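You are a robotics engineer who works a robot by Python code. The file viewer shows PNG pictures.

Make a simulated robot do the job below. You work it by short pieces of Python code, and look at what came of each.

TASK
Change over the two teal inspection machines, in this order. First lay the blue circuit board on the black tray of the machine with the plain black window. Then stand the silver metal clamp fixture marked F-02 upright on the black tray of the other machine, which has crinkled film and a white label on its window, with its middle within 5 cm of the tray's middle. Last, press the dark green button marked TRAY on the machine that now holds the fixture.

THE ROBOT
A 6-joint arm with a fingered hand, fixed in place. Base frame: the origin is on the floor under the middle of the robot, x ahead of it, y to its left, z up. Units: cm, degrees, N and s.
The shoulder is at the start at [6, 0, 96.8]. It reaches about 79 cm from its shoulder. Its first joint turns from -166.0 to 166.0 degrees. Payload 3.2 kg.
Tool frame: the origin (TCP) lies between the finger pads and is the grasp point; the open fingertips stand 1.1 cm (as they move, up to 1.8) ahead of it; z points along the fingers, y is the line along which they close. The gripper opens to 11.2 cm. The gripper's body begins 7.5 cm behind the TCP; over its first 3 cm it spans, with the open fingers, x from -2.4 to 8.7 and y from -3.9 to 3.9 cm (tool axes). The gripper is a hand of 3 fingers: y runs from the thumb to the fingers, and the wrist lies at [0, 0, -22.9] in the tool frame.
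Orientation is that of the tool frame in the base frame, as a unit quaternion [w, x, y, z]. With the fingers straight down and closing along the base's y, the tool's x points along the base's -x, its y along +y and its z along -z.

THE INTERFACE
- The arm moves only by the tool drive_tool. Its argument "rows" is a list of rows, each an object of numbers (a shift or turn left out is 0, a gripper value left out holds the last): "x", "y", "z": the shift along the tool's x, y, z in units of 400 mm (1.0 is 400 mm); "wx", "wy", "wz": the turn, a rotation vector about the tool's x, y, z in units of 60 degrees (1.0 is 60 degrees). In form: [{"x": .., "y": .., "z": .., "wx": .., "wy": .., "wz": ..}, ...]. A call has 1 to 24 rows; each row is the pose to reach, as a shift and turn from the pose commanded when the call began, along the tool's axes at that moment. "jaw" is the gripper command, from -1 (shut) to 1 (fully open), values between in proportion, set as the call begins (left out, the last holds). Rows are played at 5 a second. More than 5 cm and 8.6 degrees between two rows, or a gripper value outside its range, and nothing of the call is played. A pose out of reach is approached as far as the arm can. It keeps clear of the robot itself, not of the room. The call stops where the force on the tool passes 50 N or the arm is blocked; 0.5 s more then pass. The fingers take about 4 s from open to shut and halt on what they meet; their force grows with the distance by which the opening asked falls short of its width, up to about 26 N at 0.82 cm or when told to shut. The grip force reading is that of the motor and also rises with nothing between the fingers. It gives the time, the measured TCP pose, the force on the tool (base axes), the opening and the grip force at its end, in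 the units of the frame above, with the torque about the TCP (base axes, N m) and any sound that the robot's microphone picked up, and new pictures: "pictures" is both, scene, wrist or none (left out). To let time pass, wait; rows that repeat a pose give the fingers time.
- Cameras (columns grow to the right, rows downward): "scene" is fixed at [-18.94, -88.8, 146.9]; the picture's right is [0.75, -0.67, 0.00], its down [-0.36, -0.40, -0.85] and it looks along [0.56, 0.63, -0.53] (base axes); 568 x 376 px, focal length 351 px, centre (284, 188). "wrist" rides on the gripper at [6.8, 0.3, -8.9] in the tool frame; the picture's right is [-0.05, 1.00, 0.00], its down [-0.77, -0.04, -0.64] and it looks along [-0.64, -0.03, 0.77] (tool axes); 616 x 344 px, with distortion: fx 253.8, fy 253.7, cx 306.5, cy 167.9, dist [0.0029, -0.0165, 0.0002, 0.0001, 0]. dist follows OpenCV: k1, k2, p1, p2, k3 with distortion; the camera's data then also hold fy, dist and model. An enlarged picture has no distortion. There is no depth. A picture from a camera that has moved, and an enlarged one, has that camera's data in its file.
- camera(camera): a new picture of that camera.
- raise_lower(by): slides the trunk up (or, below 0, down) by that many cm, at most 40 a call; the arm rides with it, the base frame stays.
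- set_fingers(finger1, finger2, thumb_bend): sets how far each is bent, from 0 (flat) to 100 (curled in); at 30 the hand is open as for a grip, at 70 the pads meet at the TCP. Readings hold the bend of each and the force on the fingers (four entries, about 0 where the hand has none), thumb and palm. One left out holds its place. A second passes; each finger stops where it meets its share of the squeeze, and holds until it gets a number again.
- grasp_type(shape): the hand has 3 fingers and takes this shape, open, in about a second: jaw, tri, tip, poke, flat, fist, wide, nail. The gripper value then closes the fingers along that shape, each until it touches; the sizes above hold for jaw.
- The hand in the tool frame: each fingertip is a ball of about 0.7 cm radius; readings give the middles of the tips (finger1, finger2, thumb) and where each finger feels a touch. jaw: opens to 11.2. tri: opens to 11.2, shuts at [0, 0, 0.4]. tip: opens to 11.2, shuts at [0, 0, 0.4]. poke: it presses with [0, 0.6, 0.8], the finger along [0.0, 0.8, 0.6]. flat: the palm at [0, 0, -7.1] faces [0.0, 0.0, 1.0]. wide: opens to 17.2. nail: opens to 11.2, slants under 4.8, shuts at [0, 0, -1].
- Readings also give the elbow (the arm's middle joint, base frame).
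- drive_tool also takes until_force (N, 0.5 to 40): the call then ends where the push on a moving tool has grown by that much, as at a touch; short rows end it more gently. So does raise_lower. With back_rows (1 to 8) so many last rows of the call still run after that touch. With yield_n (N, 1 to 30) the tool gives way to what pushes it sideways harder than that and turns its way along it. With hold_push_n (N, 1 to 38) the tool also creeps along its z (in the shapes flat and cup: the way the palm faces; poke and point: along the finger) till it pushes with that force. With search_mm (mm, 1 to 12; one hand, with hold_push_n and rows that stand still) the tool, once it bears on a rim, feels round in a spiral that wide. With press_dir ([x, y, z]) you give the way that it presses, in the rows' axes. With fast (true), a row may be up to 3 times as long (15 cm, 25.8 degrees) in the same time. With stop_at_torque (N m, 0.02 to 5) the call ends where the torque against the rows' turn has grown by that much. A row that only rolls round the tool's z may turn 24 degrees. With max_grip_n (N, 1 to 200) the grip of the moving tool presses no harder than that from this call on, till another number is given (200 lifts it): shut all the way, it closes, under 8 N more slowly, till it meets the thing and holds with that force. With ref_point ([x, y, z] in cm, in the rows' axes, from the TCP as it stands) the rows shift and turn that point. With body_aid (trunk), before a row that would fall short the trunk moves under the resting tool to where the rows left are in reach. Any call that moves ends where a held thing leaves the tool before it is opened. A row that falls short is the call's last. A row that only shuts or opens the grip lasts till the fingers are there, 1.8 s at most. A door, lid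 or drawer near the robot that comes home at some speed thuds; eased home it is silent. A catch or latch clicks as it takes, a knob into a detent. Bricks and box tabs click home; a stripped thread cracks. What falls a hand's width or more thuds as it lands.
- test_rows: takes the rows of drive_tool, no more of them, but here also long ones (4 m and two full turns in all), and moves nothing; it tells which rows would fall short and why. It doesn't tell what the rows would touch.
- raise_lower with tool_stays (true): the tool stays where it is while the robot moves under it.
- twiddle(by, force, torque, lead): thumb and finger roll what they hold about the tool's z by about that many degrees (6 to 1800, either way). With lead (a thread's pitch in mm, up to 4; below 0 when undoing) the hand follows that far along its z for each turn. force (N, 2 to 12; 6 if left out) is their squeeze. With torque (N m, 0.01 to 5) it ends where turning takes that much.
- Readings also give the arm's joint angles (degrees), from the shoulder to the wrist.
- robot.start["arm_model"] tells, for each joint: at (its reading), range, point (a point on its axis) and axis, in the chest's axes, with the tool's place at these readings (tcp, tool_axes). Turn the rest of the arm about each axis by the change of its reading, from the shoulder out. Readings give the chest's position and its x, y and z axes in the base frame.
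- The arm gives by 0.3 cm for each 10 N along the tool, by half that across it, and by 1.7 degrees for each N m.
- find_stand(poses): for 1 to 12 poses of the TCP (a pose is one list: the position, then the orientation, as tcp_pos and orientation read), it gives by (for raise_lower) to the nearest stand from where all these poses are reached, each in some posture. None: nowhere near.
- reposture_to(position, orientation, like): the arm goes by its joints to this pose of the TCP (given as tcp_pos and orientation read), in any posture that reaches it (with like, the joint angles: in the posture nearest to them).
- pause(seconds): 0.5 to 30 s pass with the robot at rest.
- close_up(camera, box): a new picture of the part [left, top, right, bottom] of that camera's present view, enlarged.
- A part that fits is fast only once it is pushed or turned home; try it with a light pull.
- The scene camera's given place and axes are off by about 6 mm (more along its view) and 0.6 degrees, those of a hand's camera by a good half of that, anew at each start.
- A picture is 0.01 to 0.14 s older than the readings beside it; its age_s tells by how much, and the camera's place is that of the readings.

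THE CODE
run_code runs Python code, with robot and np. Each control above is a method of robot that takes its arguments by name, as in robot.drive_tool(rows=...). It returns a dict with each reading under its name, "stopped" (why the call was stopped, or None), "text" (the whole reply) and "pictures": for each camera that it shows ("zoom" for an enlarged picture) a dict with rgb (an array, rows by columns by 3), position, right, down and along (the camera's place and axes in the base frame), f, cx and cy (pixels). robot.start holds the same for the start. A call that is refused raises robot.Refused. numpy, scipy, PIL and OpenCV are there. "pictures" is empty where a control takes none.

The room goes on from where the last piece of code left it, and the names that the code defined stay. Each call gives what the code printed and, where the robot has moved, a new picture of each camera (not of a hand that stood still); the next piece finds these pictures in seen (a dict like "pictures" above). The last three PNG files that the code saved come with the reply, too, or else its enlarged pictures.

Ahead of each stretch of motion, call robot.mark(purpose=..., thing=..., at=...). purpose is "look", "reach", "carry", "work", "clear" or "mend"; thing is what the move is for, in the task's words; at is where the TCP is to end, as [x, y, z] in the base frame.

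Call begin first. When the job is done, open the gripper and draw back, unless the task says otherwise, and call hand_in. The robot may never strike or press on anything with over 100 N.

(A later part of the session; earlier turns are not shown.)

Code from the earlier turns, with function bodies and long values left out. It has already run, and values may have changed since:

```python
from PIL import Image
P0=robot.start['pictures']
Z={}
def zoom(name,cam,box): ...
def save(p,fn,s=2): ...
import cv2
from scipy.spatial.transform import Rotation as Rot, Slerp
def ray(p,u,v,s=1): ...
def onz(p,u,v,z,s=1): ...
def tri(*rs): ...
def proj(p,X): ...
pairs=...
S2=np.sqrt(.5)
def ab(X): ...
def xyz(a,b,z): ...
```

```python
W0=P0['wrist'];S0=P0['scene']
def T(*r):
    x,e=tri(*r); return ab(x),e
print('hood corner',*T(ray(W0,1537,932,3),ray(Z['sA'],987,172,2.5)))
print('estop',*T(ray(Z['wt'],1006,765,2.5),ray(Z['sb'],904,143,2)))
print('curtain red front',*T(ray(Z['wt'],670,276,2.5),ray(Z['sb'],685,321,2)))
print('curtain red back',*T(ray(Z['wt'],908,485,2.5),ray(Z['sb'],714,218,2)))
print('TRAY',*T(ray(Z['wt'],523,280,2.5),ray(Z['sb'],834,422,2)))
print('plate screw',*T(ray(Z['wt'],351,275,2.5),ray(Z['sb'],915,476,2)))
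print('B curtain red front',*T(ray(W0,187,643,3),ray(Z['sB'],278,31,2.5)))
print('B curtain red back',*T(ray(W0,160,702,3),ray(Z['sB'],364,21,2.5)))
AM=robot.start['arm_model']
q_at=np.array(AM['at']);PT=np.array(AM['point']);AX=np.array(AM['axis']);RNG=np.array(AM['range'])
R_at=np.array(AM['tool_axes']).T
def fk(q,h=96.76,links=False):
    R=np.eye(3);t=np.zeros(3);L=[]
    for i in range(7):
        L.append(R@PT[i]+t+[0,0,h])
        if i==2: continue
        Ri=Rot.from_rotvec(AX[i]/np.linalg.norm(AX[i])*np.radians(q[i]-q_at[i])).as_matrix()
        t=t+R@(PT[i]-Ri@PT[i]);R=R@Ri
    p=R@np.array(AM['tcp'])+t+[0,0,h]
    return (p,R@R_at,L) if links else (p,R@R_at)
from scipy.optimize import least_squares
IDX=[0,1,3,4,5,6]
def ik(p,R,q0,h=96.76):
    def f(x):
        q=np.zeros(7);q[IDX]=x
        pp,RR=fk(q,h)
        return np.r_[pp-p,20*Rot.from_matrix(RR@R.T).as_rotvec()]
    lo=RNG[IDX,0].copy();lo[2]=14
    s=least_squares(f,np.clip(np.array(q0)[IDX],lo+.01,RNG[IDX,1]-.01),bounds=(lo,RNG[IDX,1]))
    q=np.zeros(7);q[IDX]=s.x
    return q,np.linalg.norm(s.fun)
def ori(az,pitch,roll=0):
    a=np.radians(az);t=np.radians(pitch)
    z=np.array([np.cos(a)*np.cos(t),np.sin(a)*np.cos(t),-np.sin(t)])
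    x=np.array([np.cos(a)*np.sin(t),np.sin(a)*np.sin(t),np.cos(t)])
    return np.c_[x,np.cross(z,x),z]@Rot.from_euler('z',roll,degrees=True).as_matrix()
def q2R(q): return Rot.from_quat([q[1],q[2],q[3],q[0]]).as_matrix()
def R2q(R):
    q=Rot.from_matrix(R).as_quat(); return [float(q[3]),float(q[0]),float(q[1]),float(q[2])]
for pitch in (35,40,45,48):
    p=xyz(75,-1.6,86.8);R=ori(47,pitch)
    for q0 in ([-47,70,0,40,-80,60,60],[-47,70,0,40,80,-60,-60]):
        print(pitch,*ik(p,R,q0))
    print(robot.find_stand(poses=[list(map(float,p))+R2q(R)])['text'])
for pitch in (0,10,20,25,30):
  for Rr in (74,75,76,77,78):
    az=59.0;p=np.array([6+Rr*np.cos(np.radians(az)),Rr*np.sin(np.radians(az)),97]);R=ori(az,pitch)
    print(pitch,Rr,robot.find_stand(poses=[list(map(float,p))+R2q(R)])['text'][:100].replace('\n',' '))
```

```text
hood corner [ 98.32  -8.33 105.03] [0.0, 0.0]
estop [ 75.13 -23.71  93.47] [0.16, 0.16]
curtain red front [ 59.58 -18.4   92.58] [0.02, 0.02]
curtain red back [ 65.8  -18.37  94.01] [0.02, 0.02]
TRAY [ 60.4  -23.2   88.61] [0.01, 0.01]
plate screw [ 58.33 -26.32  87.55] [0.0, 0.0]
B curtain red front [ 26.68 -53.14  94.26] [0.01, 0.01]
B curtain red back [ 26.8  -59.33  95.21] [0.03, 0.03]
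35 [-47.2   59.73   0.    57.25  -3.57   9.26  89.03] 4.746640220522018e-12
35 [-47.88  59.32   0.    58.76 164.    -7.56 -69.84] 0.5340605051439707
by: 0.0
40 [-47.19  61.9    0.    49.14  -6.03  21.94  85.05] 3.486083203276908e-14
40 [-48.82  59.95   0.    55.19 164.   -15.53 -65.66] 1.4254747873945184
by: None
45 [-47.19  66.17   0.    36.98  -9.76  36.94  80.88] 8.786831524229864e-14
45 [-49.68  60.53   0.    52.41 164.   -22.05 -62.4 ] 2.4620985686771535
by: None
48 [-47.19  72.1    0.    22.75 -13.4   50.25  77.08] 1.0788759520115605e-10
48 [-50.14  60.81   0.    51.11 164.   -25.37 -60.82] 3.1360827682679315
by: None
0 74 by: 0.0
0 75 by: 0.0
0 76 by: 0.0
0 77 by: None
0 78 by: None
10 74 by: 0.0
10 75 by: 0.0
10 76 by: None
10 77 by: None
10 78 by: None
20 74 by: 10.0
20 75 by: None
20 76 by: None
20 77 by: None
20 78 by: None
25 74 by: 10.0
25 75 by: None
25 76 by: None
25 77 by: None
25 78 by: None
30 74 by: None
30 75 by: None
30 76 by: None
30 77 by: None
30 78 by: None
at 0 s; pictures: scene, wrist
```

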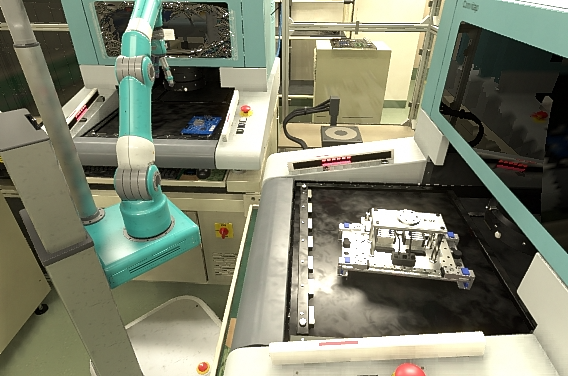

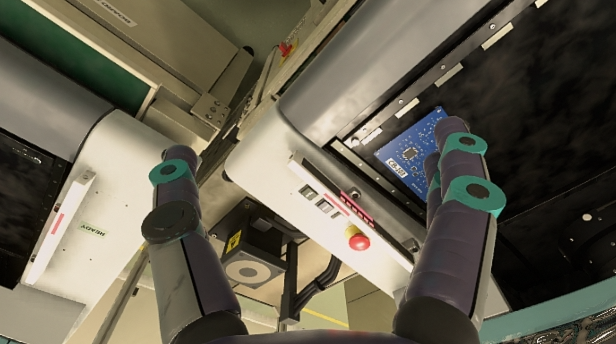

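```python
cmd_p=np.array(robot.start['tcp_pos'],float);cmd_R=q2R(robot.start['orientation'])
def mkrows(poses,p0=None,R0=None):
    p0=cmd_p if p0 is None else p0;R0=cmd_R if R0 is None else R0
    rows=[]
    for p,R in poses:
        d=R0.T@(np.array(p)-p0)/40;w=np.degrees(Rot.from_matrix(R0.T@R).as_rotvec())/60
        rows.append(dict(x=float(d[0]),y=float(d[1]),z=float(d[2]),wx=float(w[0]),wy=float(w[1]),wz=float(w[2])))
    return rows
q_now=np.array(robot.start['joint angles'])
def jpath(qa,qb,n,h=96.76): return [fk(qa+(qb-qa)*t,h) for t in np.linspace(0,1,n+1)[1:]]
for pitch in (35,40,43,45,47):
    p=xyz(75,-1.6,86.8);R=ori(47,pitch)
    qpre,e=ik(p-R[:,2]*8,R,[-47,70,0,40,-80,60,60])
    poses=jpath(q_now,qpre,18)+[(p-R[:,2]*4,R),(p-R[:,2]*2,R),(p-R[:,2]*1,R),(p,R)]
    r=robot.test_rows(rows=mkrows(poses))
    print(pitch,qpre,r['text'])
print(r.keys())
```

```text
35 [-47.22  41.53   0.    83.34 -56.9    0.26 146.89] every row is in reach
fingertips at the last pose, as now bent (base frame): [[59.3, 48.5, 87.4], [58.5, 47.7, 85.8], [49.7, 56.6, 86.6]]
40 [-47.22  42.83   0.    75.74  -4.23  13.21  87.71] every row is in reach
fingertips at the last pose, as now bent (base frame): [[59.3, 48.6, 87.3], [58.4, 47.6, 85.8], [49.7, 56.6, 86.6]]
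43 [-47.22  44.21   0.    70.31  -5.93  21.38  85.26] every row is in reach
fingertips at the last pose, as now bent (base frame): [[59.3, 48.6, 87.3], [58.4, 47.6, 85.8], [49.7, 56.5, 86.6]]
45 [-47.21  45.42   0.    66.23  -7.27  27.03  83.67] every row is in reach
fingertips at the last pose, as now bent (base frame): [[59.3, 48.6, 87.2], [58.4, 47.5, 85.8], [49.6, 56.5, 86.6]]
47 [-47.21  46.9    0.    61.71  -8.73  32.9   82.03] every row is in reach
fingertips at the last pose, as now bent (base frame): [[59.3, 48.6, 87.2], [58.3, 47.5, 85.8], [49.6, 56.5, 86.6]]
dict_keys(['stopped', 'text', 'every row is in reach', 'fingertips at the last pose, as now bent (base frame)', 'pictures'])
at 0 s; pictures: scene, wrist
```

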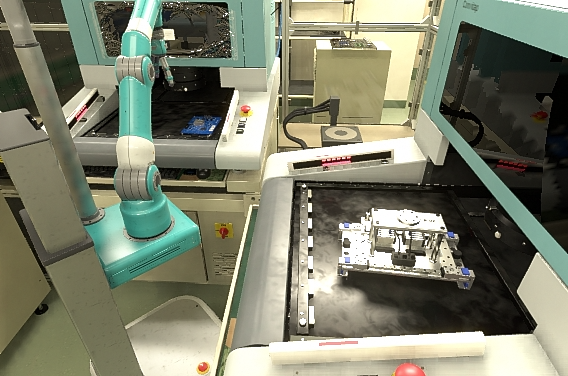

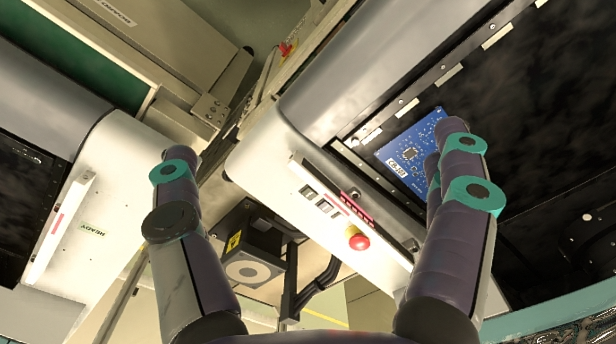

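```python
def ang(Ra,Rb): return np.degrees(np.linalg.norm(Rot.from_matrix(Ra.T@Rb).as_rotvec()))
def resample(dense,dp=4.0,da=7.5,ease=0.25,nmin=2):
    # dense: list of poses including the start. Trapezoid speed profile.
    s=[0]
    for (p0,R0),(p1,R1) in zip(dense[:-1],dense[1:]):
        s.append(s[-1]+max(np.linalg.norm(p1-p0)/dp,ang(R0,R1)/da,1e-6))
    s=np.array(s);n=max(nmin,int(np.ceil(s[-1]/(1-ease))))
    t=np.linspace(0,1,n+1)[1:];v=1/(1-ease)
    u=t if ease==0 else np.where(t<ease,v*t*t/(2*ease),np.where(t>1-ease,1-v*(1-t)**2/(2*ease),v*(t-ease/2)))
    u=np.clip(u*s[-1],0,s[-1])
    P=np.array([p for p,_ in dense]);sl=Slerp(s,Rot.from_matrix([R for _,R in dense]))
    return [(np.array([np.interp(x,s,P[:,k]) for k in range(3)]),sl(x).as_matrix()) for x in u]
def line(p0,R0,p1,R1,n=30):
    sl=Slerp([0,1],Rot.from_matrix([R0,R1]))
    return [(p0+(p1-p0)*t,sl(t).as_matrix()) for t in np.linspace(0,1,n+1)]
last=robot.start
def show(r):
    for k in ('stopped','time_s','tcp_pos','orientation','contact_force','ft_torque','finger_gap','grip_force','bend','finger forces','fingertips','joint angles','chest position'):
        print(k,r.get(k),end=' | ')
    print('ab',ab(r['tcp_pos']))
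    for k in r:
        if k not in robot.start: print('  ',k,r[k])
def drive(poses,**kw):
    global cmd_p,cmd_R,last
    r=robot.drive_tool(rows=mkrows(poses),**kw);last=r
    if r['stopped']: cmd_p=np.array(r['tcp_pos'],float);cmd_R=q2R(r['orientation'])
    else: cmd_p,cmd_R=np.array(poses[-1][0],float),poses[-1][1]
    show(r);print('err',np.array(r['tcp_pos'])-poses[-1][0],round(ang(q2R(r['orientation']),poses[-1][1]),2))
    return r
def check(poses,q=None,h=None,verbose=True):
    q=np.array(last['joint angles']) if q is None else q;h=last['chest position'][2] if h is None else h
    for p,R in poses:
        q,e=ik(p,R,q,h)
        if verbose: print(ab(p),q.round(0),round(e,2))
    return q
# orientation: thumb-finger2 line level and along the heat sink's width
def pinch_ori(az,pitch,w=5.5):
    return ori(az,pitch,-np.degrees(np.arctan2(1,w)))
Rg=pinch_ori(43.5,45)
tips=np.array([[1,2.75,0.9],[-1,2.75,0.9],[0,-2.75,0.9]])
print([ab(Rg@t) for t in tips])
hs=xyz(75.5,-1.6,84.85+0.95)
pg=hs-Rg@np.array([-.5,0,.9]);print(ab(pg))
ppre=pg-Rg[:,2]*7+[0,0,2.5]
qpre,e=ik(ppre,Rg,[-47,45,0,66,-7,27,84]);print(qpre,e)
path=resample([(cmd_p,cmd_R)]+jpath(q_now,qpre,60),dp=4,da=8.2,ease=.15);print(len(path));check(path)
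path2=resample(line(cmd_p,cmd_R,ppre,Rg),dp=4,da=7.5,ease=.2);print(len(path2));check(path2)
print(robot.test_rows(rows=mkrows(path2))['text'])
```

```text
[array([ 1.61, -2.57,  0.41]), array([ 0.21, -2.89, -0.98]), array([ 0.36,  2.7 , -0.98])]
[75.21 -1.5  86.78]
[-48.79  46.98   0.    59.28 -16.35  33.7   81.59] 2.901727602367269e-14
21
[ 40.47  -2.18 114.9 ] [ -49.   23.    0.   39.  -73.  162. -113.] 0.0
[ 41.14  -2.79 114.17] [ -49.   24.    0.   40.  -72.  158. -107.] 0.0
[ 42.41  -3.85 112.94] [-49.  25.   0.  41. -68. 151. -96.] 0.0
[ 44.27  -5.   111.37] [-49.  27.   0.  42. -64. 142. -82.] 0.0
[ 46.35  -5.9  109.79] [-49.  29.   0.  44. -60. 133. -68.] 0.0
[ 48.55  -6.51 108.22] [-49.  30.   0.  45. -56. 124. -55.] 0.0
[ 50.78  -6.84 106.68] [-49.  32.   0.  47. -53. 115. -42.] 0.0
[ 52.97  -6.92 105.21] [-49.  33.   0.  48. -49. 107. -30.] 0.0
[ 55.07  -6.79 103.8 ] [-49.  35.   0.  49. -45.  99. -18.] 0.0
[ 57.06  -6.5  102.48] [-49.  36.   0.  50. -42.  92.  -6.] 0.0
[ 58.93  -6.09 101.25] [-49.  38.   0.  51. -39.  85.   4.] 0.0
[ 60.68  -5.59 100.11] [-49.  39.   0.  52. -36.  78.  15.] 0.0
[62.31 -5.03 99.06] [-49.  40.   0.  53. -33.  71.  24.] 0.0
[63.82 -4.44 98.09] [-49.  41.   0.  54. -30.  65.  34.] 0.0
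[65.22 -3.84 97.21] [-49.  42.   0.  55. -28.  59.  43.] 0.0
[66.52 -3.24 96.41] [-49.  43.   0.  56. -25.  53.  52.] 0.0
[67.72 -2.65 95.69] [-49.  44.   0.  57. -22.  47.  61.] 0.0
[68.83 -2.1  95.05] [-49.  46.   0.  58. -20.  42.  70.] 0.0
[69.65 -1.69 94.58] [-49.  46.   0.  59. -18.  37.  76.] 0.0
[70.11 -1.45 94.32] [-49.  47.   0.  59. -17.  35.  80.] 0.0
[70.27 -1.37 94.23] [-49.  47.   0.  59. -16.  34.  82.] 0.0
22
[ 40.46  -2.06 114.99] [ -48.   23.    0.   39.  -72.  162. -113.] 0.0
[ 41.04  -2.05 114.58] [ -48.   23.    0.   40.  -66.  157. -106.] 0.0
[ 42.01  -2.02 113.91] [-47.  23.   0.  41. -58. 150. -97.] 0.0
[ 43.36  -1.99 112.96] [-46.  24.   0.  43. -50. 141. -85.] 0.0
[ 45.04  -1.95 111.8 ] [-44.  24.   0.  46. -41. 132. -73.] 0.0
[ 46.74  -1.92 110.61] [-43.  24.   0.  49. -33. 123. -61.] 0.0
[ 48.45  -1.88 109.42] [-42.  25.   0.  52. -27. 114. -51.] 0.0
[ 50.15  -1.84 108.24] [-42.  25.   0.  55. -21. 106. -41.] 0.0
[ 51.85  -1.8  107.05] [-41.  26.   0.  58. -16.  98. -32.] 0.0
[ 53.56  -1.76 105.86] [-41.  26.   0.  60. -11.  90. -23.] 0.0
[ 55.26  -1.72 104.68] [-41.  27.   0.  63.  -8.  82. -15.] 0.0
[ 56.97  -1.68 103.49] [-42.  28.   0.  65.  -4.  74.  -6.] 0.0
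[ 58.67  -1.64 102.3 ] [-42.  29.   0.  67.  -2.  67.   3.] 0.0
[ 60.38  -1.6  101.12] [-43.  30.   0.  68.   0.  60.  12.] 0.0
[62.08 -1.56 99.93] [-43.  32.   0.  69.   1.  53.  21.] 0.0
[63.79 -1.52 98.74] [-44.  34.   0.  69.   1.  47.  32.] 0.0
[65.49 -1.48 97.56] [-45.  37.   0.  68.  -1.  41.  43.] 0.0
[67.17 -1.44 96.39] [-47.  40.   0.  66.  -5.  37.  56.] 0.0
[68.52 -1.41 95.45] [-48.  43.   0.  64.  -9.  35.  67.] 0.0
[69.49 -1.39 94.77] [-48.  45.   0.  61. -13.  34.  75.] 0.0
[70.07 -1.38 94.37] [-49.  46.   0.  60. -15.  34.  80.] 0.0
[70.27 -1.37 94.23] [-49.  47.   0.  59. -16.  34.  82.] 0.0
every row is in reach
fingertips at the last pose, as now bent (base frame): [[56.0, 45.8, 95.4], [55.2, 44.6, 94.0], [45.9, 53.0, 93.2]]
at 0 s; pictures: scene, wrist
```

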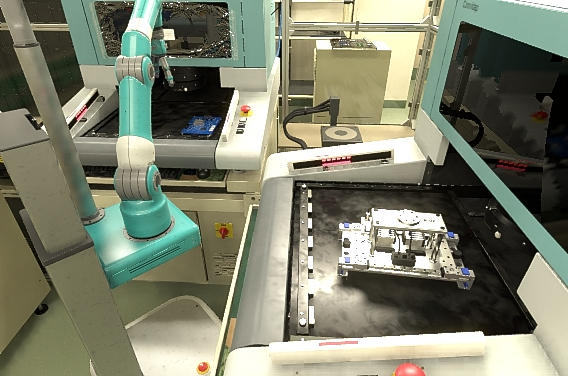

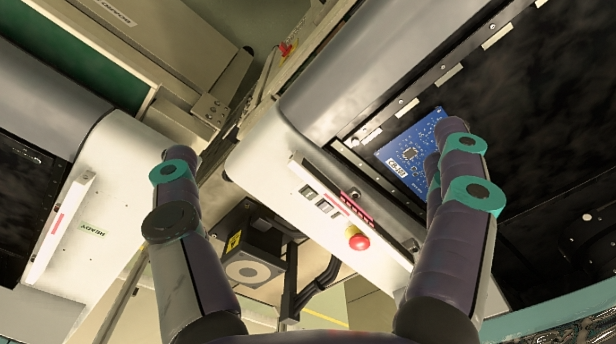

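```python
robot.mark(purpose='reach',thing='blue circuit board',at=[float(v) for v in pg])
r=drive(path2,jaw=0.25,pictures='both')
P1=r['pictures']
save(P1['wrist'],'a.png',3)
save(zoom('wb1','wrist',[180,150,440,320]),'b.png',2.5)
save(zoom('sh1','scene',[140,55,265,140]),'c.png',2.5)
```

```text
stopped None | time_s 4.7 | tcp_pos [50.45, 48.93, 94.26] | orientation [-0.108, 0.823, 0.42, 0.366] | contact_force [-1.2, -0.1, 0.5] | ft_torque [0.04, -0.05, 0.03] | finger_gap 6.96 | grip_force 0.1 | bend [45.0, 45.0, 46.0] | finger forces [0.0, 0.0, 0.0, 0.0, 0.0, 0.0] | fingertips [[1.04, 4.18, 0.46], [-0.96, 4.23, 0.36], [-0.03, -4.29, 0.43]] | joint angles [-49.1, 47.0, 0.0, 58.9, -16.9, 34.3, 81.8] | chest position [-0.07, 0.07, 96.76] | ab [70.27 -1.07 94.26]
   joints allow a turn about the tool's z of [90.0, -250.0]
err [-0.21  0.22  0.03] 0.3
wb1 (346, 616, 3) {'position': array([ 48.69,  48.53, 105.47]), 'right': array([ 0.75, -0.65,  0.1 ]), 'down': array([-0.65, -0.76, -0.09]), 'along': array([ 0.13,  0.  , -0.99]), 'f': 515.2, 'cx': 300.8, 'cy': 36.3, 'age_s': 0.019}
sh1 (376, 568, 3) {'position': array([-18.94, -88.8 , 146.9 ]), 'right': array([ 0.75, -0.67,  0.  ]), 'down': array([-0.36, -0.4 , -0.85]), 'along': array([ 0.56,  0.63, -0.53]), 'f': 1554.3, 'cx': 644.5, 'cy': 588.3, 'age_s': 0.035}
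at 5 s; pictures: scene, wrist, a.png, b.png, c.png
```

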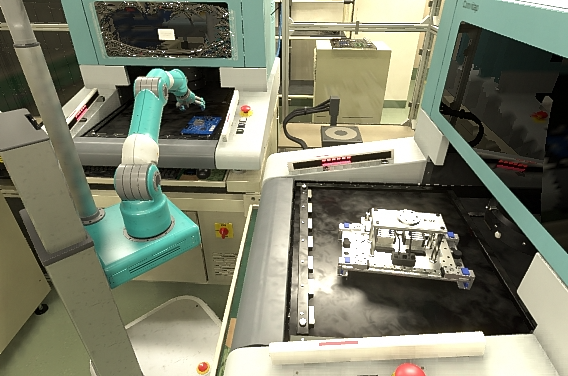

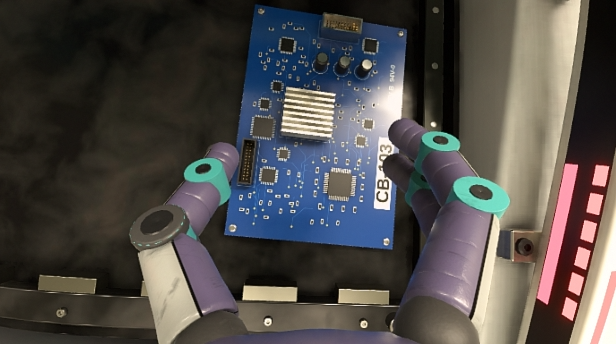

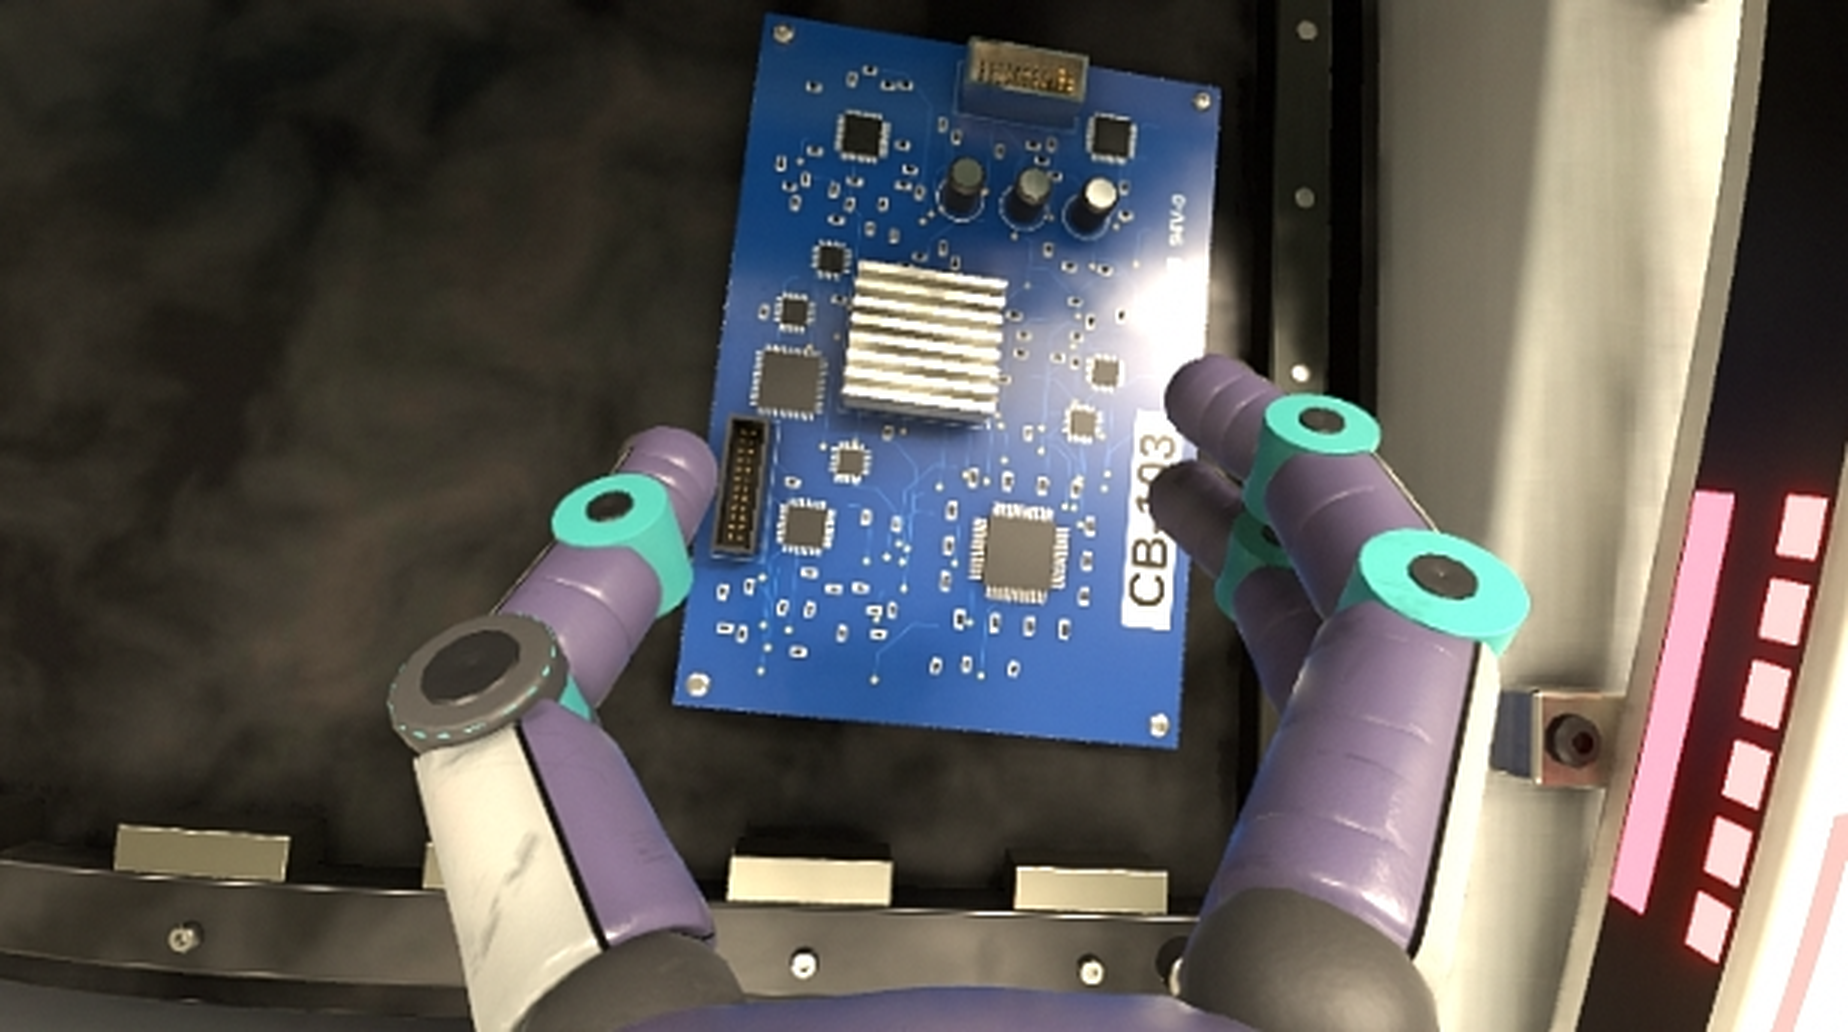

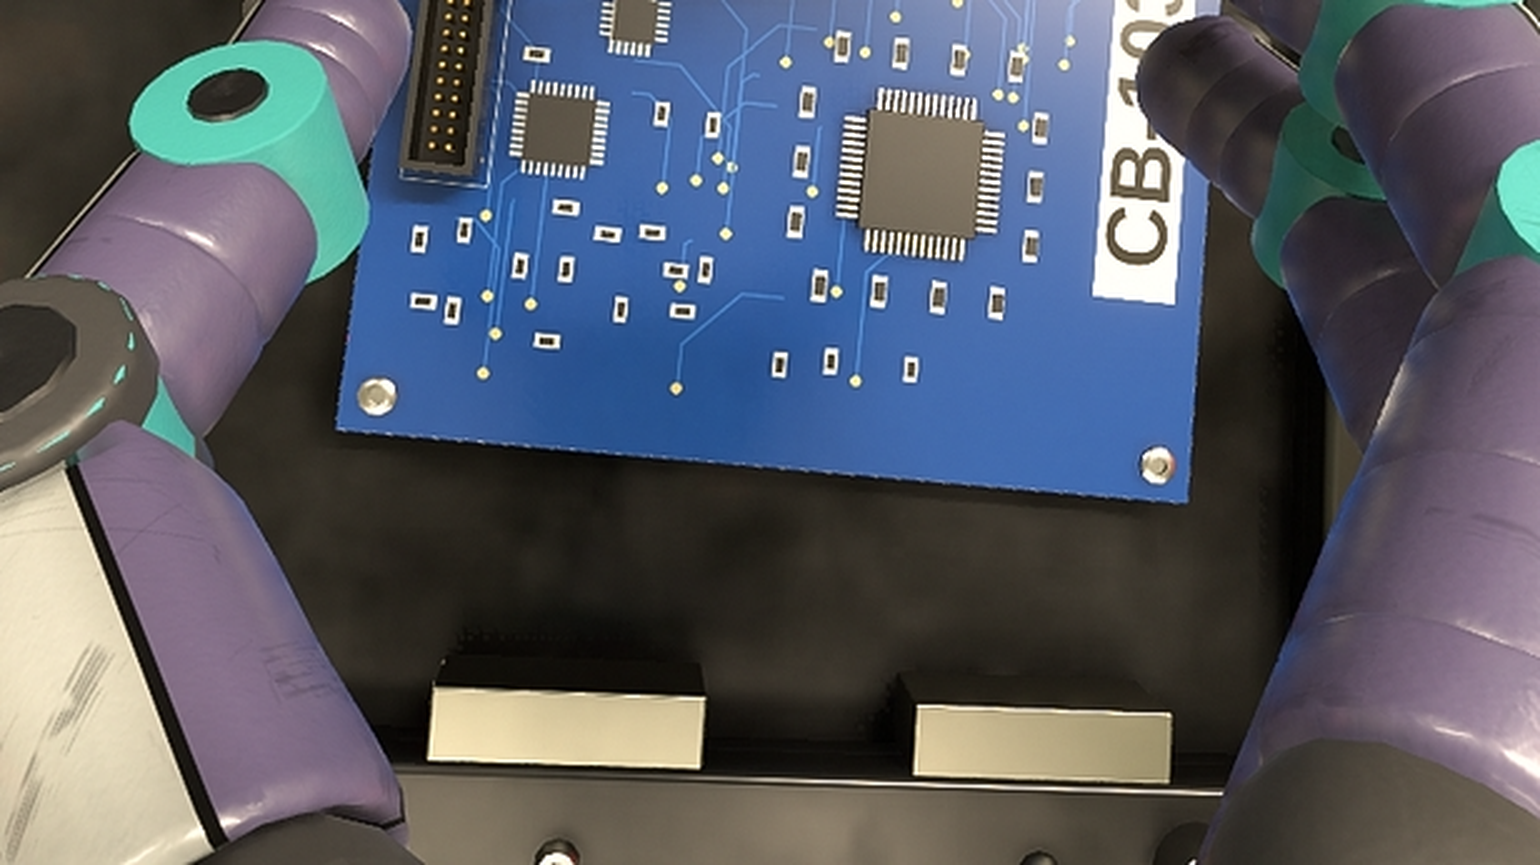

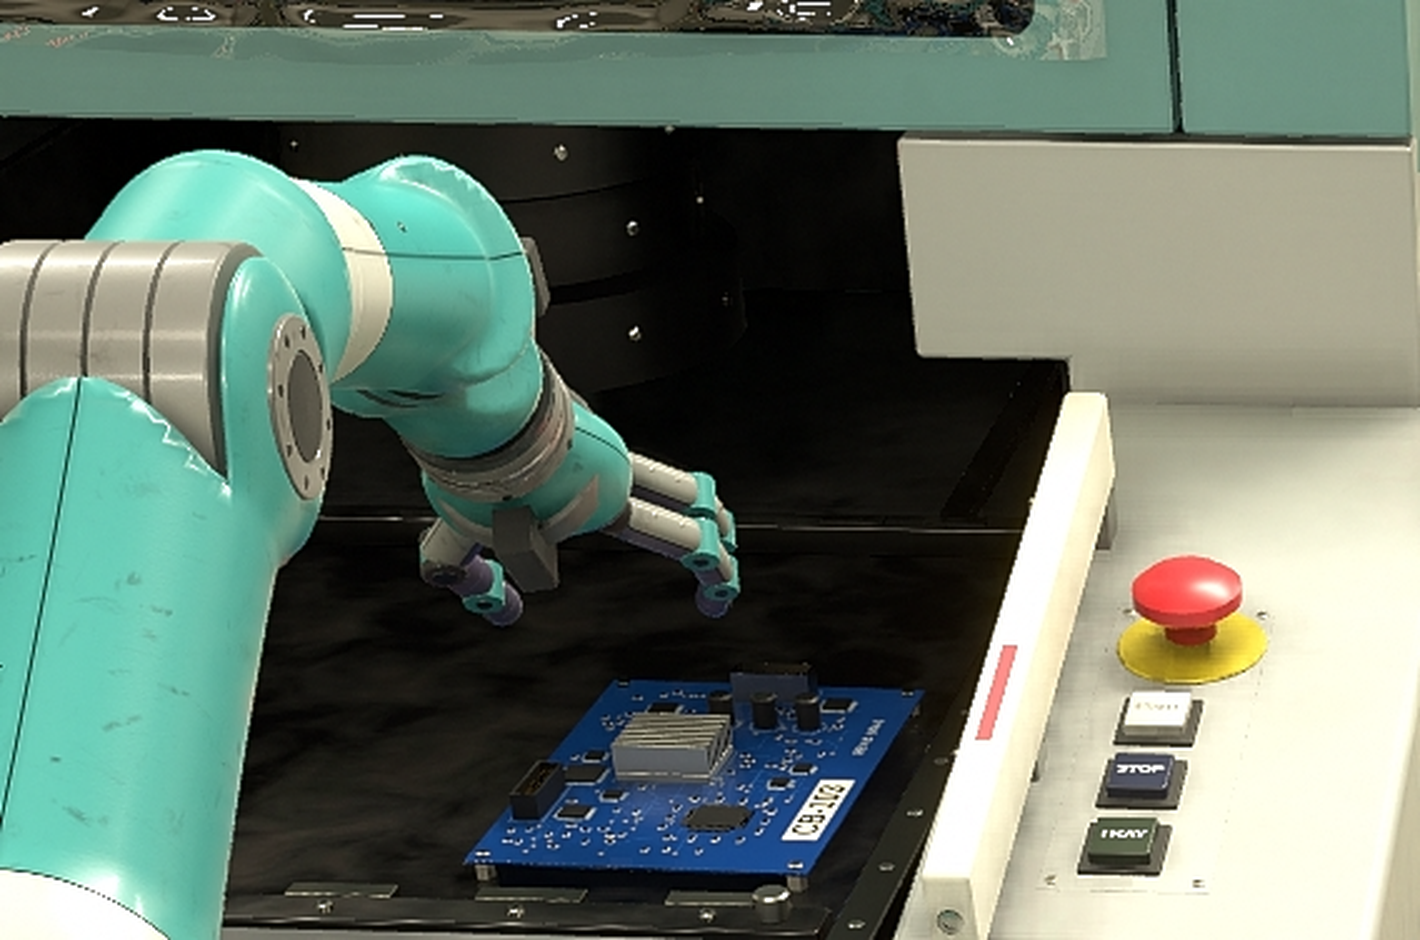

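```python
W1=P1['wrist'];r1=r
for k,(w,s,o) in {'FL':((673,704),(58,728),(782,90)),'FR':((1177,748),(970,765),(411,352)),'BR':((1222,88),(1281,276),None),'BL':((766,14),(458,248),None),
 'sFL':((698,684),(105,709),(775,116)),'sFR':((1158,724),(938,741),(435,354)),'chip':((1023,554),(730,606),(613,352)),
 'hsFL':((842,397),(448,421),None),'hsFR':((998,413),(701,427),None),'hsBR':((1008,279),(765,345),None),'hsBL':((859,260),(514,338),None)}.items():
    print(k,*T(ray(W1,*w,3),ray(Z['sb2'],*s,2.5)), *(T(ray(W1,*w,3),ray(Z['wb'],*o,2)) if o else ''))
def totool(r,X): return q2R(r['orientation']).T@(np.array(X)-np.array(r['tcp_pos']))
def on_tool_plane(r,p,u,v,s,axis,val):
    o,d=ray(p,u,v,s);o=totool(r,o);d=q2R(r['orientation']).T@d
    return o+d*(val-o[axis])/d[axis]
for k,(u,v,x) in {'th pip':(470,665,1.05),'th dip':(608,505,.85),'th tip':(668,468,0),'f1 pip':(1443,575,1.95),'f1 dip':(1322,419,1.8),'f1 tip':(1212,398,1),'f2 tip':(1188,497,-1)}.items():
    print(k,on_tool_plane(r1,W1,u,v,3,0,x))
for k,(u,v,x) in {'th pip':(505,655,1.05),'th dip':(505,509,.85),'th tip':(543,475,0),'f1 pip':(1433,572,1.95),'f1 dip':(1403,423,1.8),'f1 tip':(1355,392,1)}.items():
    print('open',k,on_tool_plane(robot.start,W0,u,v,3,0,x))
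save(zoom('sh2','scene',[165,75,215,110]),'a.png',2.5)
save(zoom('sA1','scene',[70,75,240,150]),'b.png',3)
p=Z['sA1'];im=(255*(p['rgb']/255.)**0.5).astype(np.uint8);Image.fromarray(im).resize((1704,1128),Image.LANCZOS).save('b.png')
```

```text
FL [65.01  4.12 84.88] [0.09, 0.09] [65.04  4.08 84.89] [0.05, 0.05]
FR [64.58 -9.65 84.77] [0.07, 0.07] [64.58 -9.57 84.85] [0.03, 0.03]
BR [ 84.01 -10.3   84.96] [0.15, 0.15]
BL [84.04  3.31 85.26] [0.01, 0.01]
sFL [65.56  3.54 84.96] [0.1, 0.1] [65.6   3.48 84.98] [0.05, 0.05]
sFR [65.22 -9.03 84.87] [0.07, 0.07] [65.21 -9.01 84.91] [0.06, 0.06]
chip [69.56 -4.88 85.15] [0.01, 0.01] [69.56 -4.85 85.13] [0.03, 0.03]
hsFL [73.09  0.28 86.64] [0.02, 0.02]
hsFR [73.05 -3.7  86.63] [0.03, 0.03]
hsBR [76.64 -3.78 86.57] [0.06, 0.06]
hsBL [76.66  0.17 86.63] [0.02, 0.02]
th pip [ 1.05 -4.39 -4.23]
th dip [ 0.85 -3.92 -1.53]
th tip [ 0.   -3.86  0.39]
f1 pip [ 1.95  4.69 -4.32]
f1 dip [ 1.8   4.78 -1.62]
f1 tip [1.   4.2  0.18]
f2 tip [-1.    4.28  0.42]
open th pip [ 1.05 -4.08 -4.08]
open th dip [ 0.85 -5.27 -1.47]
open th tip [ 0.   -5.81  0.4 ]
open f1 pip [ 1.95  4.74 -4.22]
open f1 dip [ 1.8   5.75 -1.68]
open f1 tip [1.   6.3  0.28]
sh2 (376, 568, 3) {'position': array([-18.94, -88.8 , 146.9 ]), 'right': array([ 0.75, -0.67,  0.  ]), 'down': array([-0.36, -0.4 , -0.85]), 'along': array([ 0.56,  0.63, -0.53]), 'f': 3774.8, 'cx': 1293.8, 'cy': 1213.9, 'age_s': 0.035}
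sA1 (376, 568, 3) {'position': array([-18.94, -88.8 , 146.9 ]), 'right': array([ 0.75, -0.67,  0.  ]), 'down': array([-0.36, -0.4 , -0.85]), 'along': array([ 0.56,  0.63, -0.53]), 'f': 1174.0, 'cx': 715.0, 'cy': 440.3, 'age_s': 0.035}
at 5 s; pictures: a.png, b.png
```

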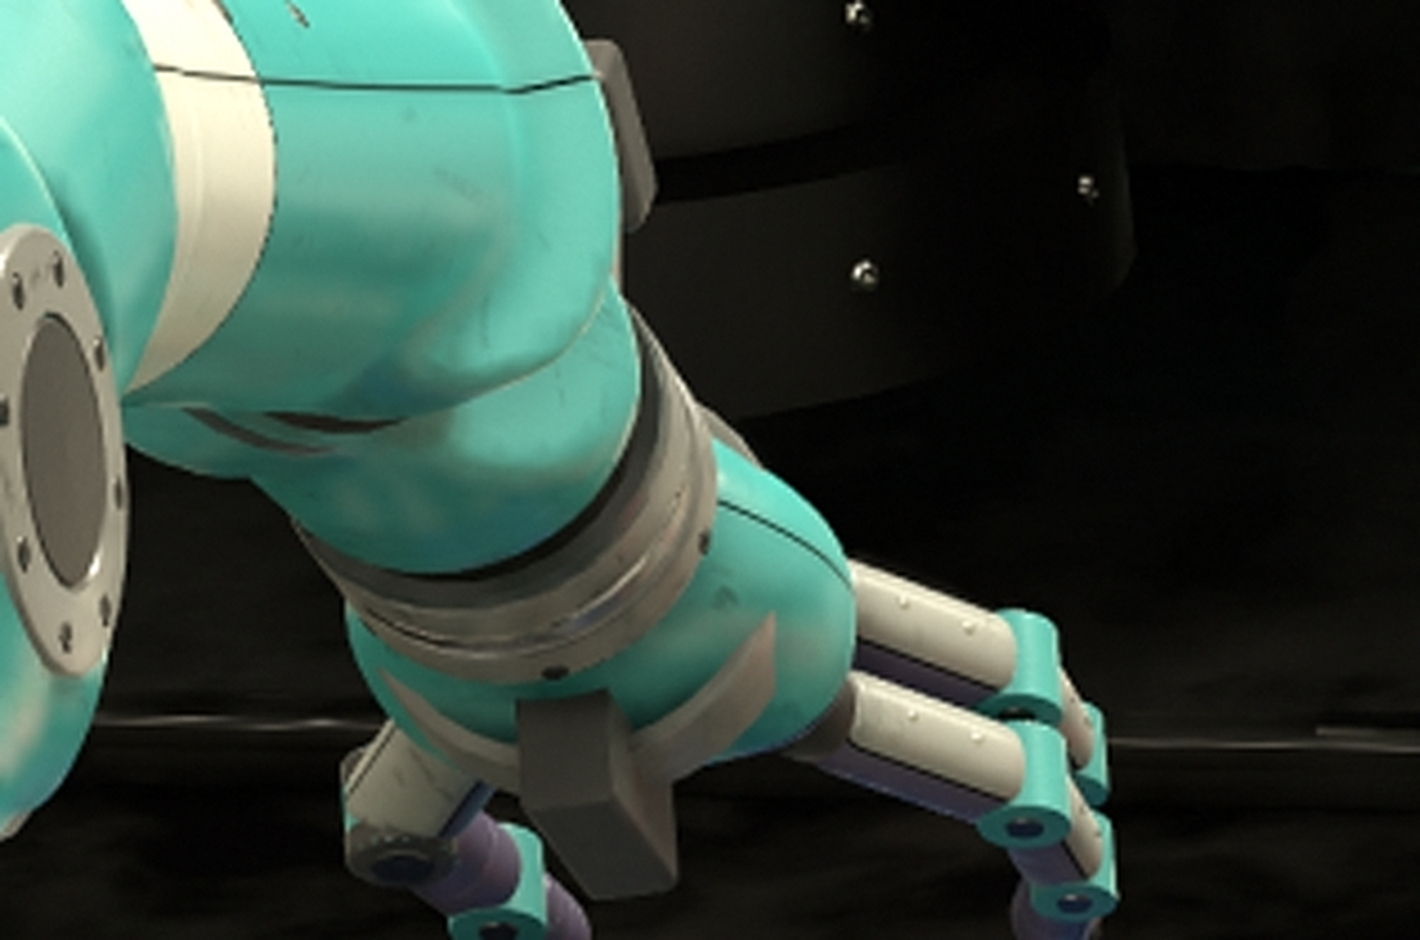

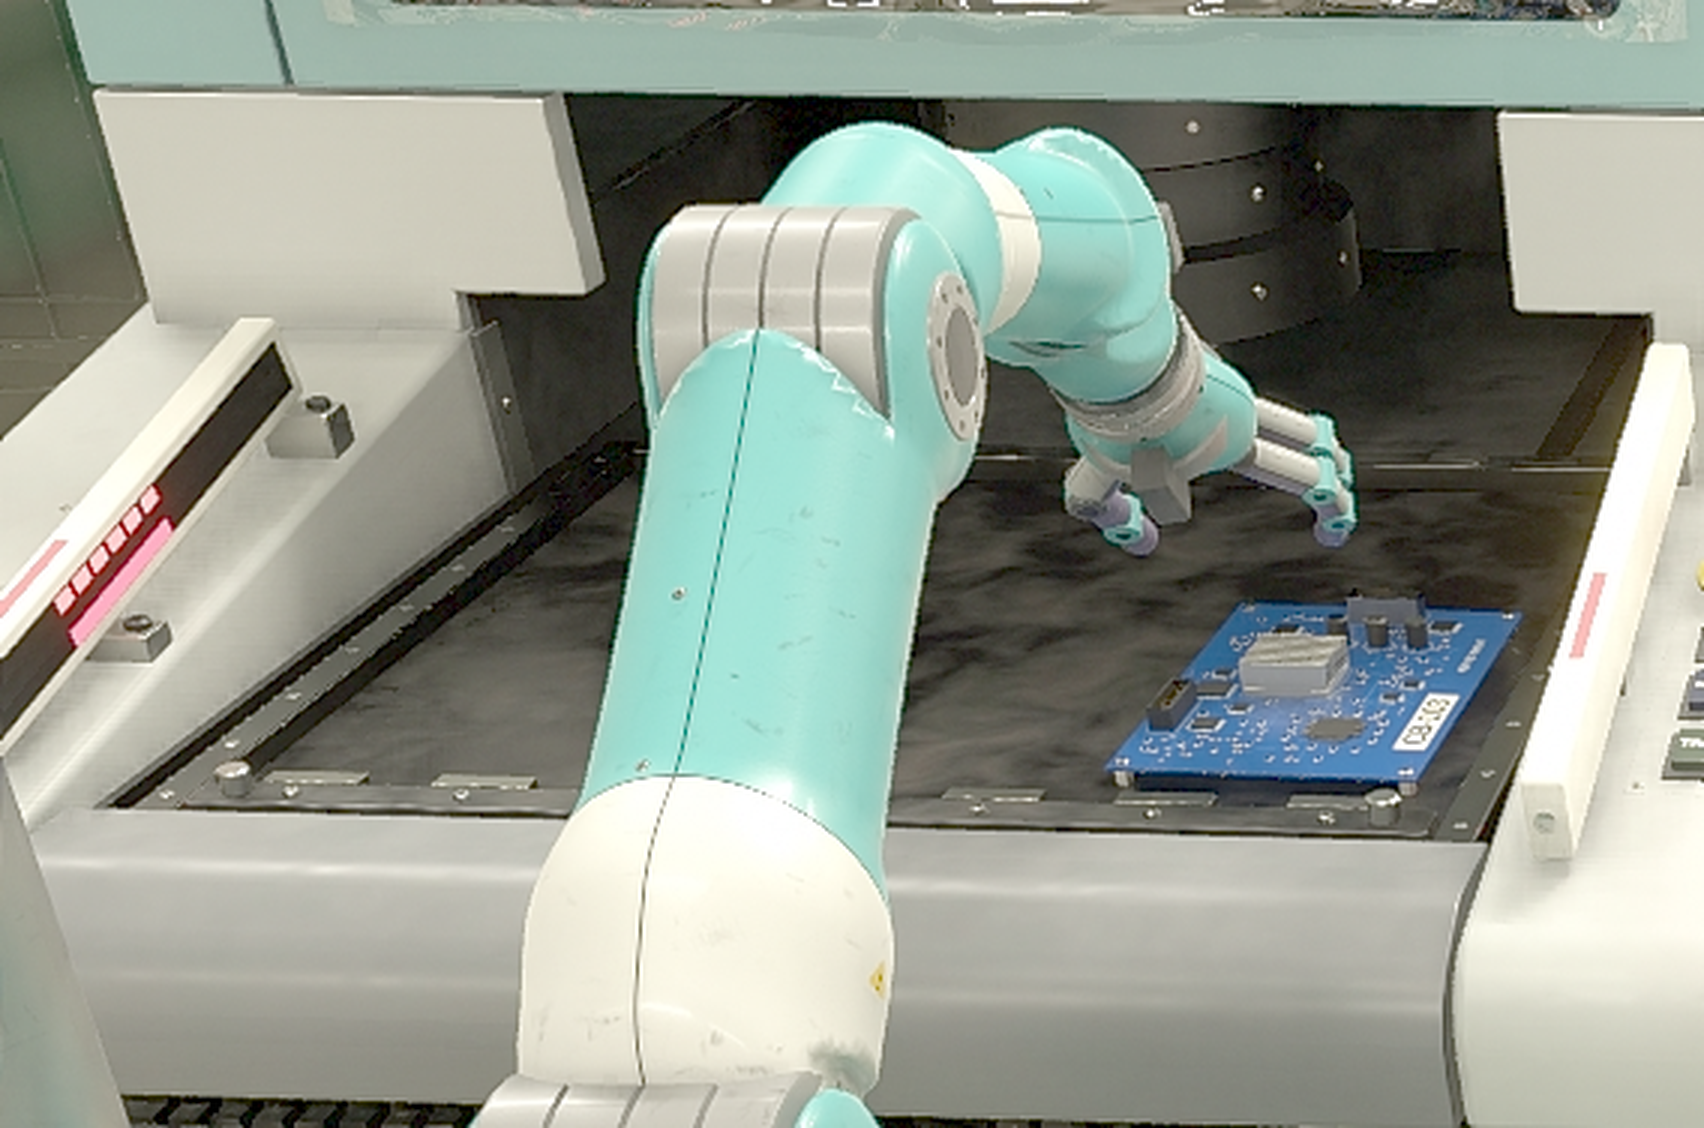

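```python
for k,(u,v) in {'endA':(562,771),'endB':(590,897),'endC':(675,888),'endD':(607,768),'endE':(524,790),'root':(563,697)}.items():
    print(k,[on_tool_plane(r1,Z['sh2'],u,v,2.5,2,z) for z in (-7.5,-9,-10.5,-12)])
for k,(u,v,x) in {'f2 pip':(1022,826,-1.95),'f2 dip':(1073,902,-1.8),'th pip':(400,868,-1.05),'th dip':(497,932,-.85)}.items():
    print(k,on_tool_plane(r1,Z['sh2'],u,v,2.5,0,x))
im=Image.fromarray(S0['rgb']).crop((140,20,200,95)).resize((900,1125),Image.LANCZOS)
from PIL import ImageDraw
d=ImageDraw.Draw(im)
for x in (0,-2,-4,-6):
    for z in (-7.5,-10.5,-13.5):
        uv=proj(S0,np.array(robot.start['tcp_pos'])+q2R(robot.start['orientation'])@[x,0,z]);uv=(uv-[140,20])*15
        d.ellipse([uv[0]-4,uv[1]-4,uv[0]+4,uv[1]+4],fill='red')
im.save('a.png')
```

```text
endA [array([-1.36, -1.09, -7.5 ]), array([-2.18, -0.64, -9.  ]), array([ -3.01,  -0.18, -10.5 ]), array([ -3.83,   0.28, -12.  ])]
endB [array([-3.55, -0.79, -7.5 ]), array([-4.35, -0.33, -9.  ]), array([ -5.15,   0.12, -10.5 ]), array([ -5.95,   0.57, -12.  ])]
endC [array([-3.6 ,  0.55, -7.5 ]), array([-4.4 ,  0.98, -9.  ]), array([ -5.2 ,   1.42, -10.5 ]), array([ -6.  ,   1.86, -12.  ])]
endD [array([-1.42, -0.39, -7.5 ]), array([-2.24,  0.06, -9.  ]), array([ -3.07,   0.51, -10.5 ]), array([ -3.89,   0.96, -12.  ])]
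endE [array([-1.58, -1.71, -7.5 ]), array([-2.41, -1.24, -9.  ]), array([ -3.23,  -0.78, -10.5 ]), array([ -4.05,  -0.31, -12.  ])]
root [array([-0.11, -1.  , -7.5 ]), array([-0.95, -0.54, -9.  ]), array([ -1.79,  -0.09, -10.5 ]), array([ -2.63,   0.37, -12.  ])]
f2 pip [-1.95  5.33 -4.78]
f2 dip [-1.8   5.3  -1.79]
th pip [-1.05 -4.65 -4.65]
th dip [-0.85 -4.08 -1.75]
at 5 s; pictures: a.png
```

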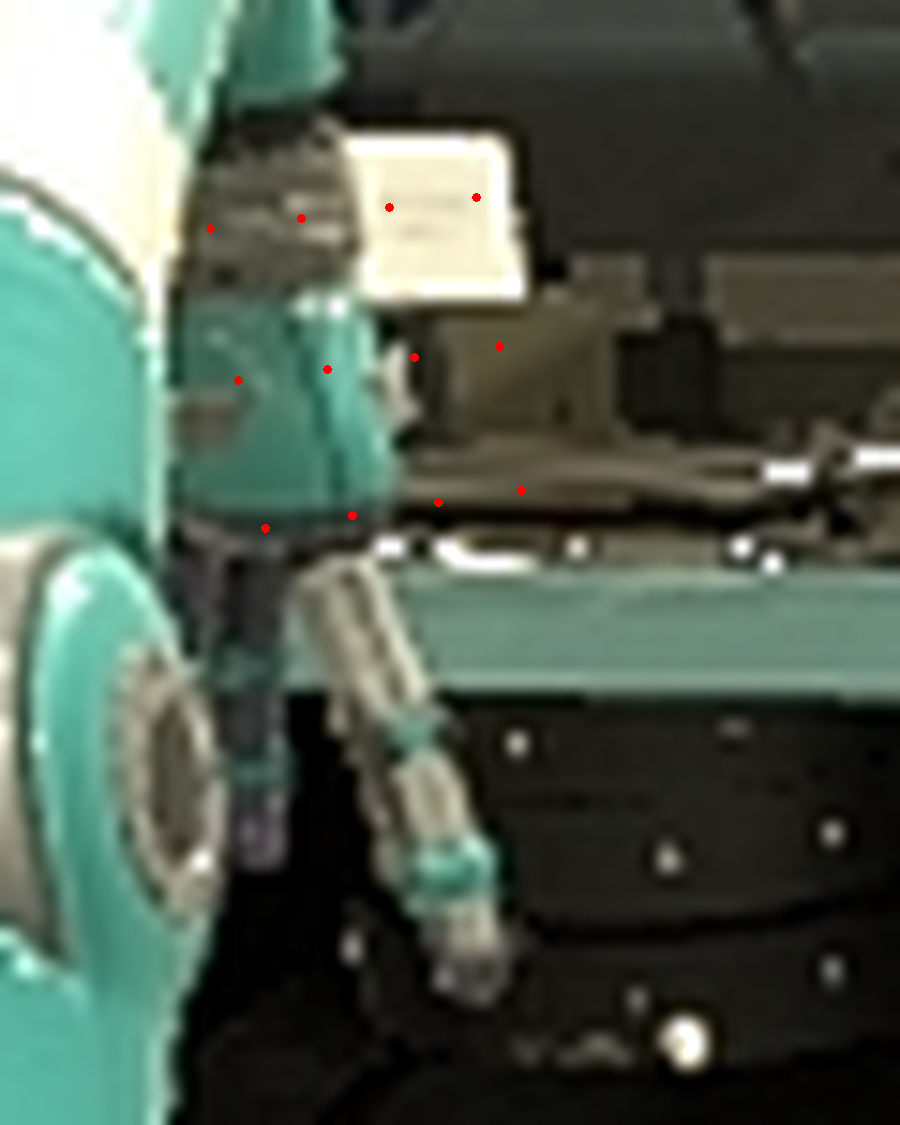

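```python
Rg=pinch_ori(43.0,45)
hs=xyz(74.87,-1.76-0.15,85.95)
pg=hs-Rg@np.array([-.5,0,.4]);print(ab(pg))
path=resample(line(cmd_p,cmd_R,pg,Rg),dp=1.3,ease=.3);check(path[-1:])
robot.mark(purpose='reach',thing='blue circuit board',at=[float(v) for v in pg])
r=drive(path,jaw=0.08,max_grip_n=16,until_force=5,pictures='both');r2=r;W2=r['pictures']['wrist']
save(zoom('wb2','wrist',[160,60,460,230]),'a.png',2.5)
save(zoom('sb3','scene',[178,105,228,138]),'b.png',2.5)
print([ab(np.array(r['tcp_pos'])+q2R(r['orientation'])@t) for t in r['fingertips']])
```

```text
[74.94 -1.82 86.58]
[74.94 -1.82 86.58] [-48.  66.   0.  37. -16.  37.  80.] 0.0
stopped None | time_s 9.0 | tcp_pos [54.06, 51.76, 86.52] | orientation [-0.109, 0.826, 0.415, 0.365] | contact_force [-0.4, 0.3, -0.7] | ft_torque [0.03, -0.02, 0.02] | finger_gap 5.98 | grip_force 0.1 | bend [49.0, 49.0, 48.0] | finger forces [0.0, 0.0, 0.0, 0.1, 0.0, 0.1] | fingertips [[0.98, 3.54, 0.39], [-1.02, 3.62, 0.39], [0.0, -3.78, 0.32]] | joint angles [-48.2, 66.3, 0.0, 37.1, -16.0, 37.2, 79.4] | chest position [-0.07, 0.07, 96.76] | ab [74.83 -1.63 86.52]
   joints allow a turn about the tool's z of [90.0, -250.0]
err [-0.22  0.06 -0.06] 0.3
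wb2 (346, 616, 3) {'position': array([52.42, 51.45, 97.86]), 'right': array([ 0.75, -0.66,  0.09]), 'down': array([-0.65, -0.75, -0.09]), 'along': array([ 0.13,  0.01, -0.99]), 'f': 515.7, 'cx': 300.7, 'cy': 220.1, 'age_s': 0.031}
sb3 (376, 568, 3) {'position': array([-18.94, -88.8 , 146.9 ]), 'right': array([ 0.75, -0.67,  0.  ]), 'down': array([-0.36, -0.4 , -0.85]), 'along': array([ 0.56,  0.63, -0.53]), 'f': 3991.6, 'cx': 1204.2, 'cy': 943.4, 'age_s': 0.047}
[array([76.13, -4.98, 87.36]), array([74.73, -5.37, 85.98]), array([74.69,  2.1 , 85.83])]
at 9 s; pictures: scene, wrist, a.png, b.png
```

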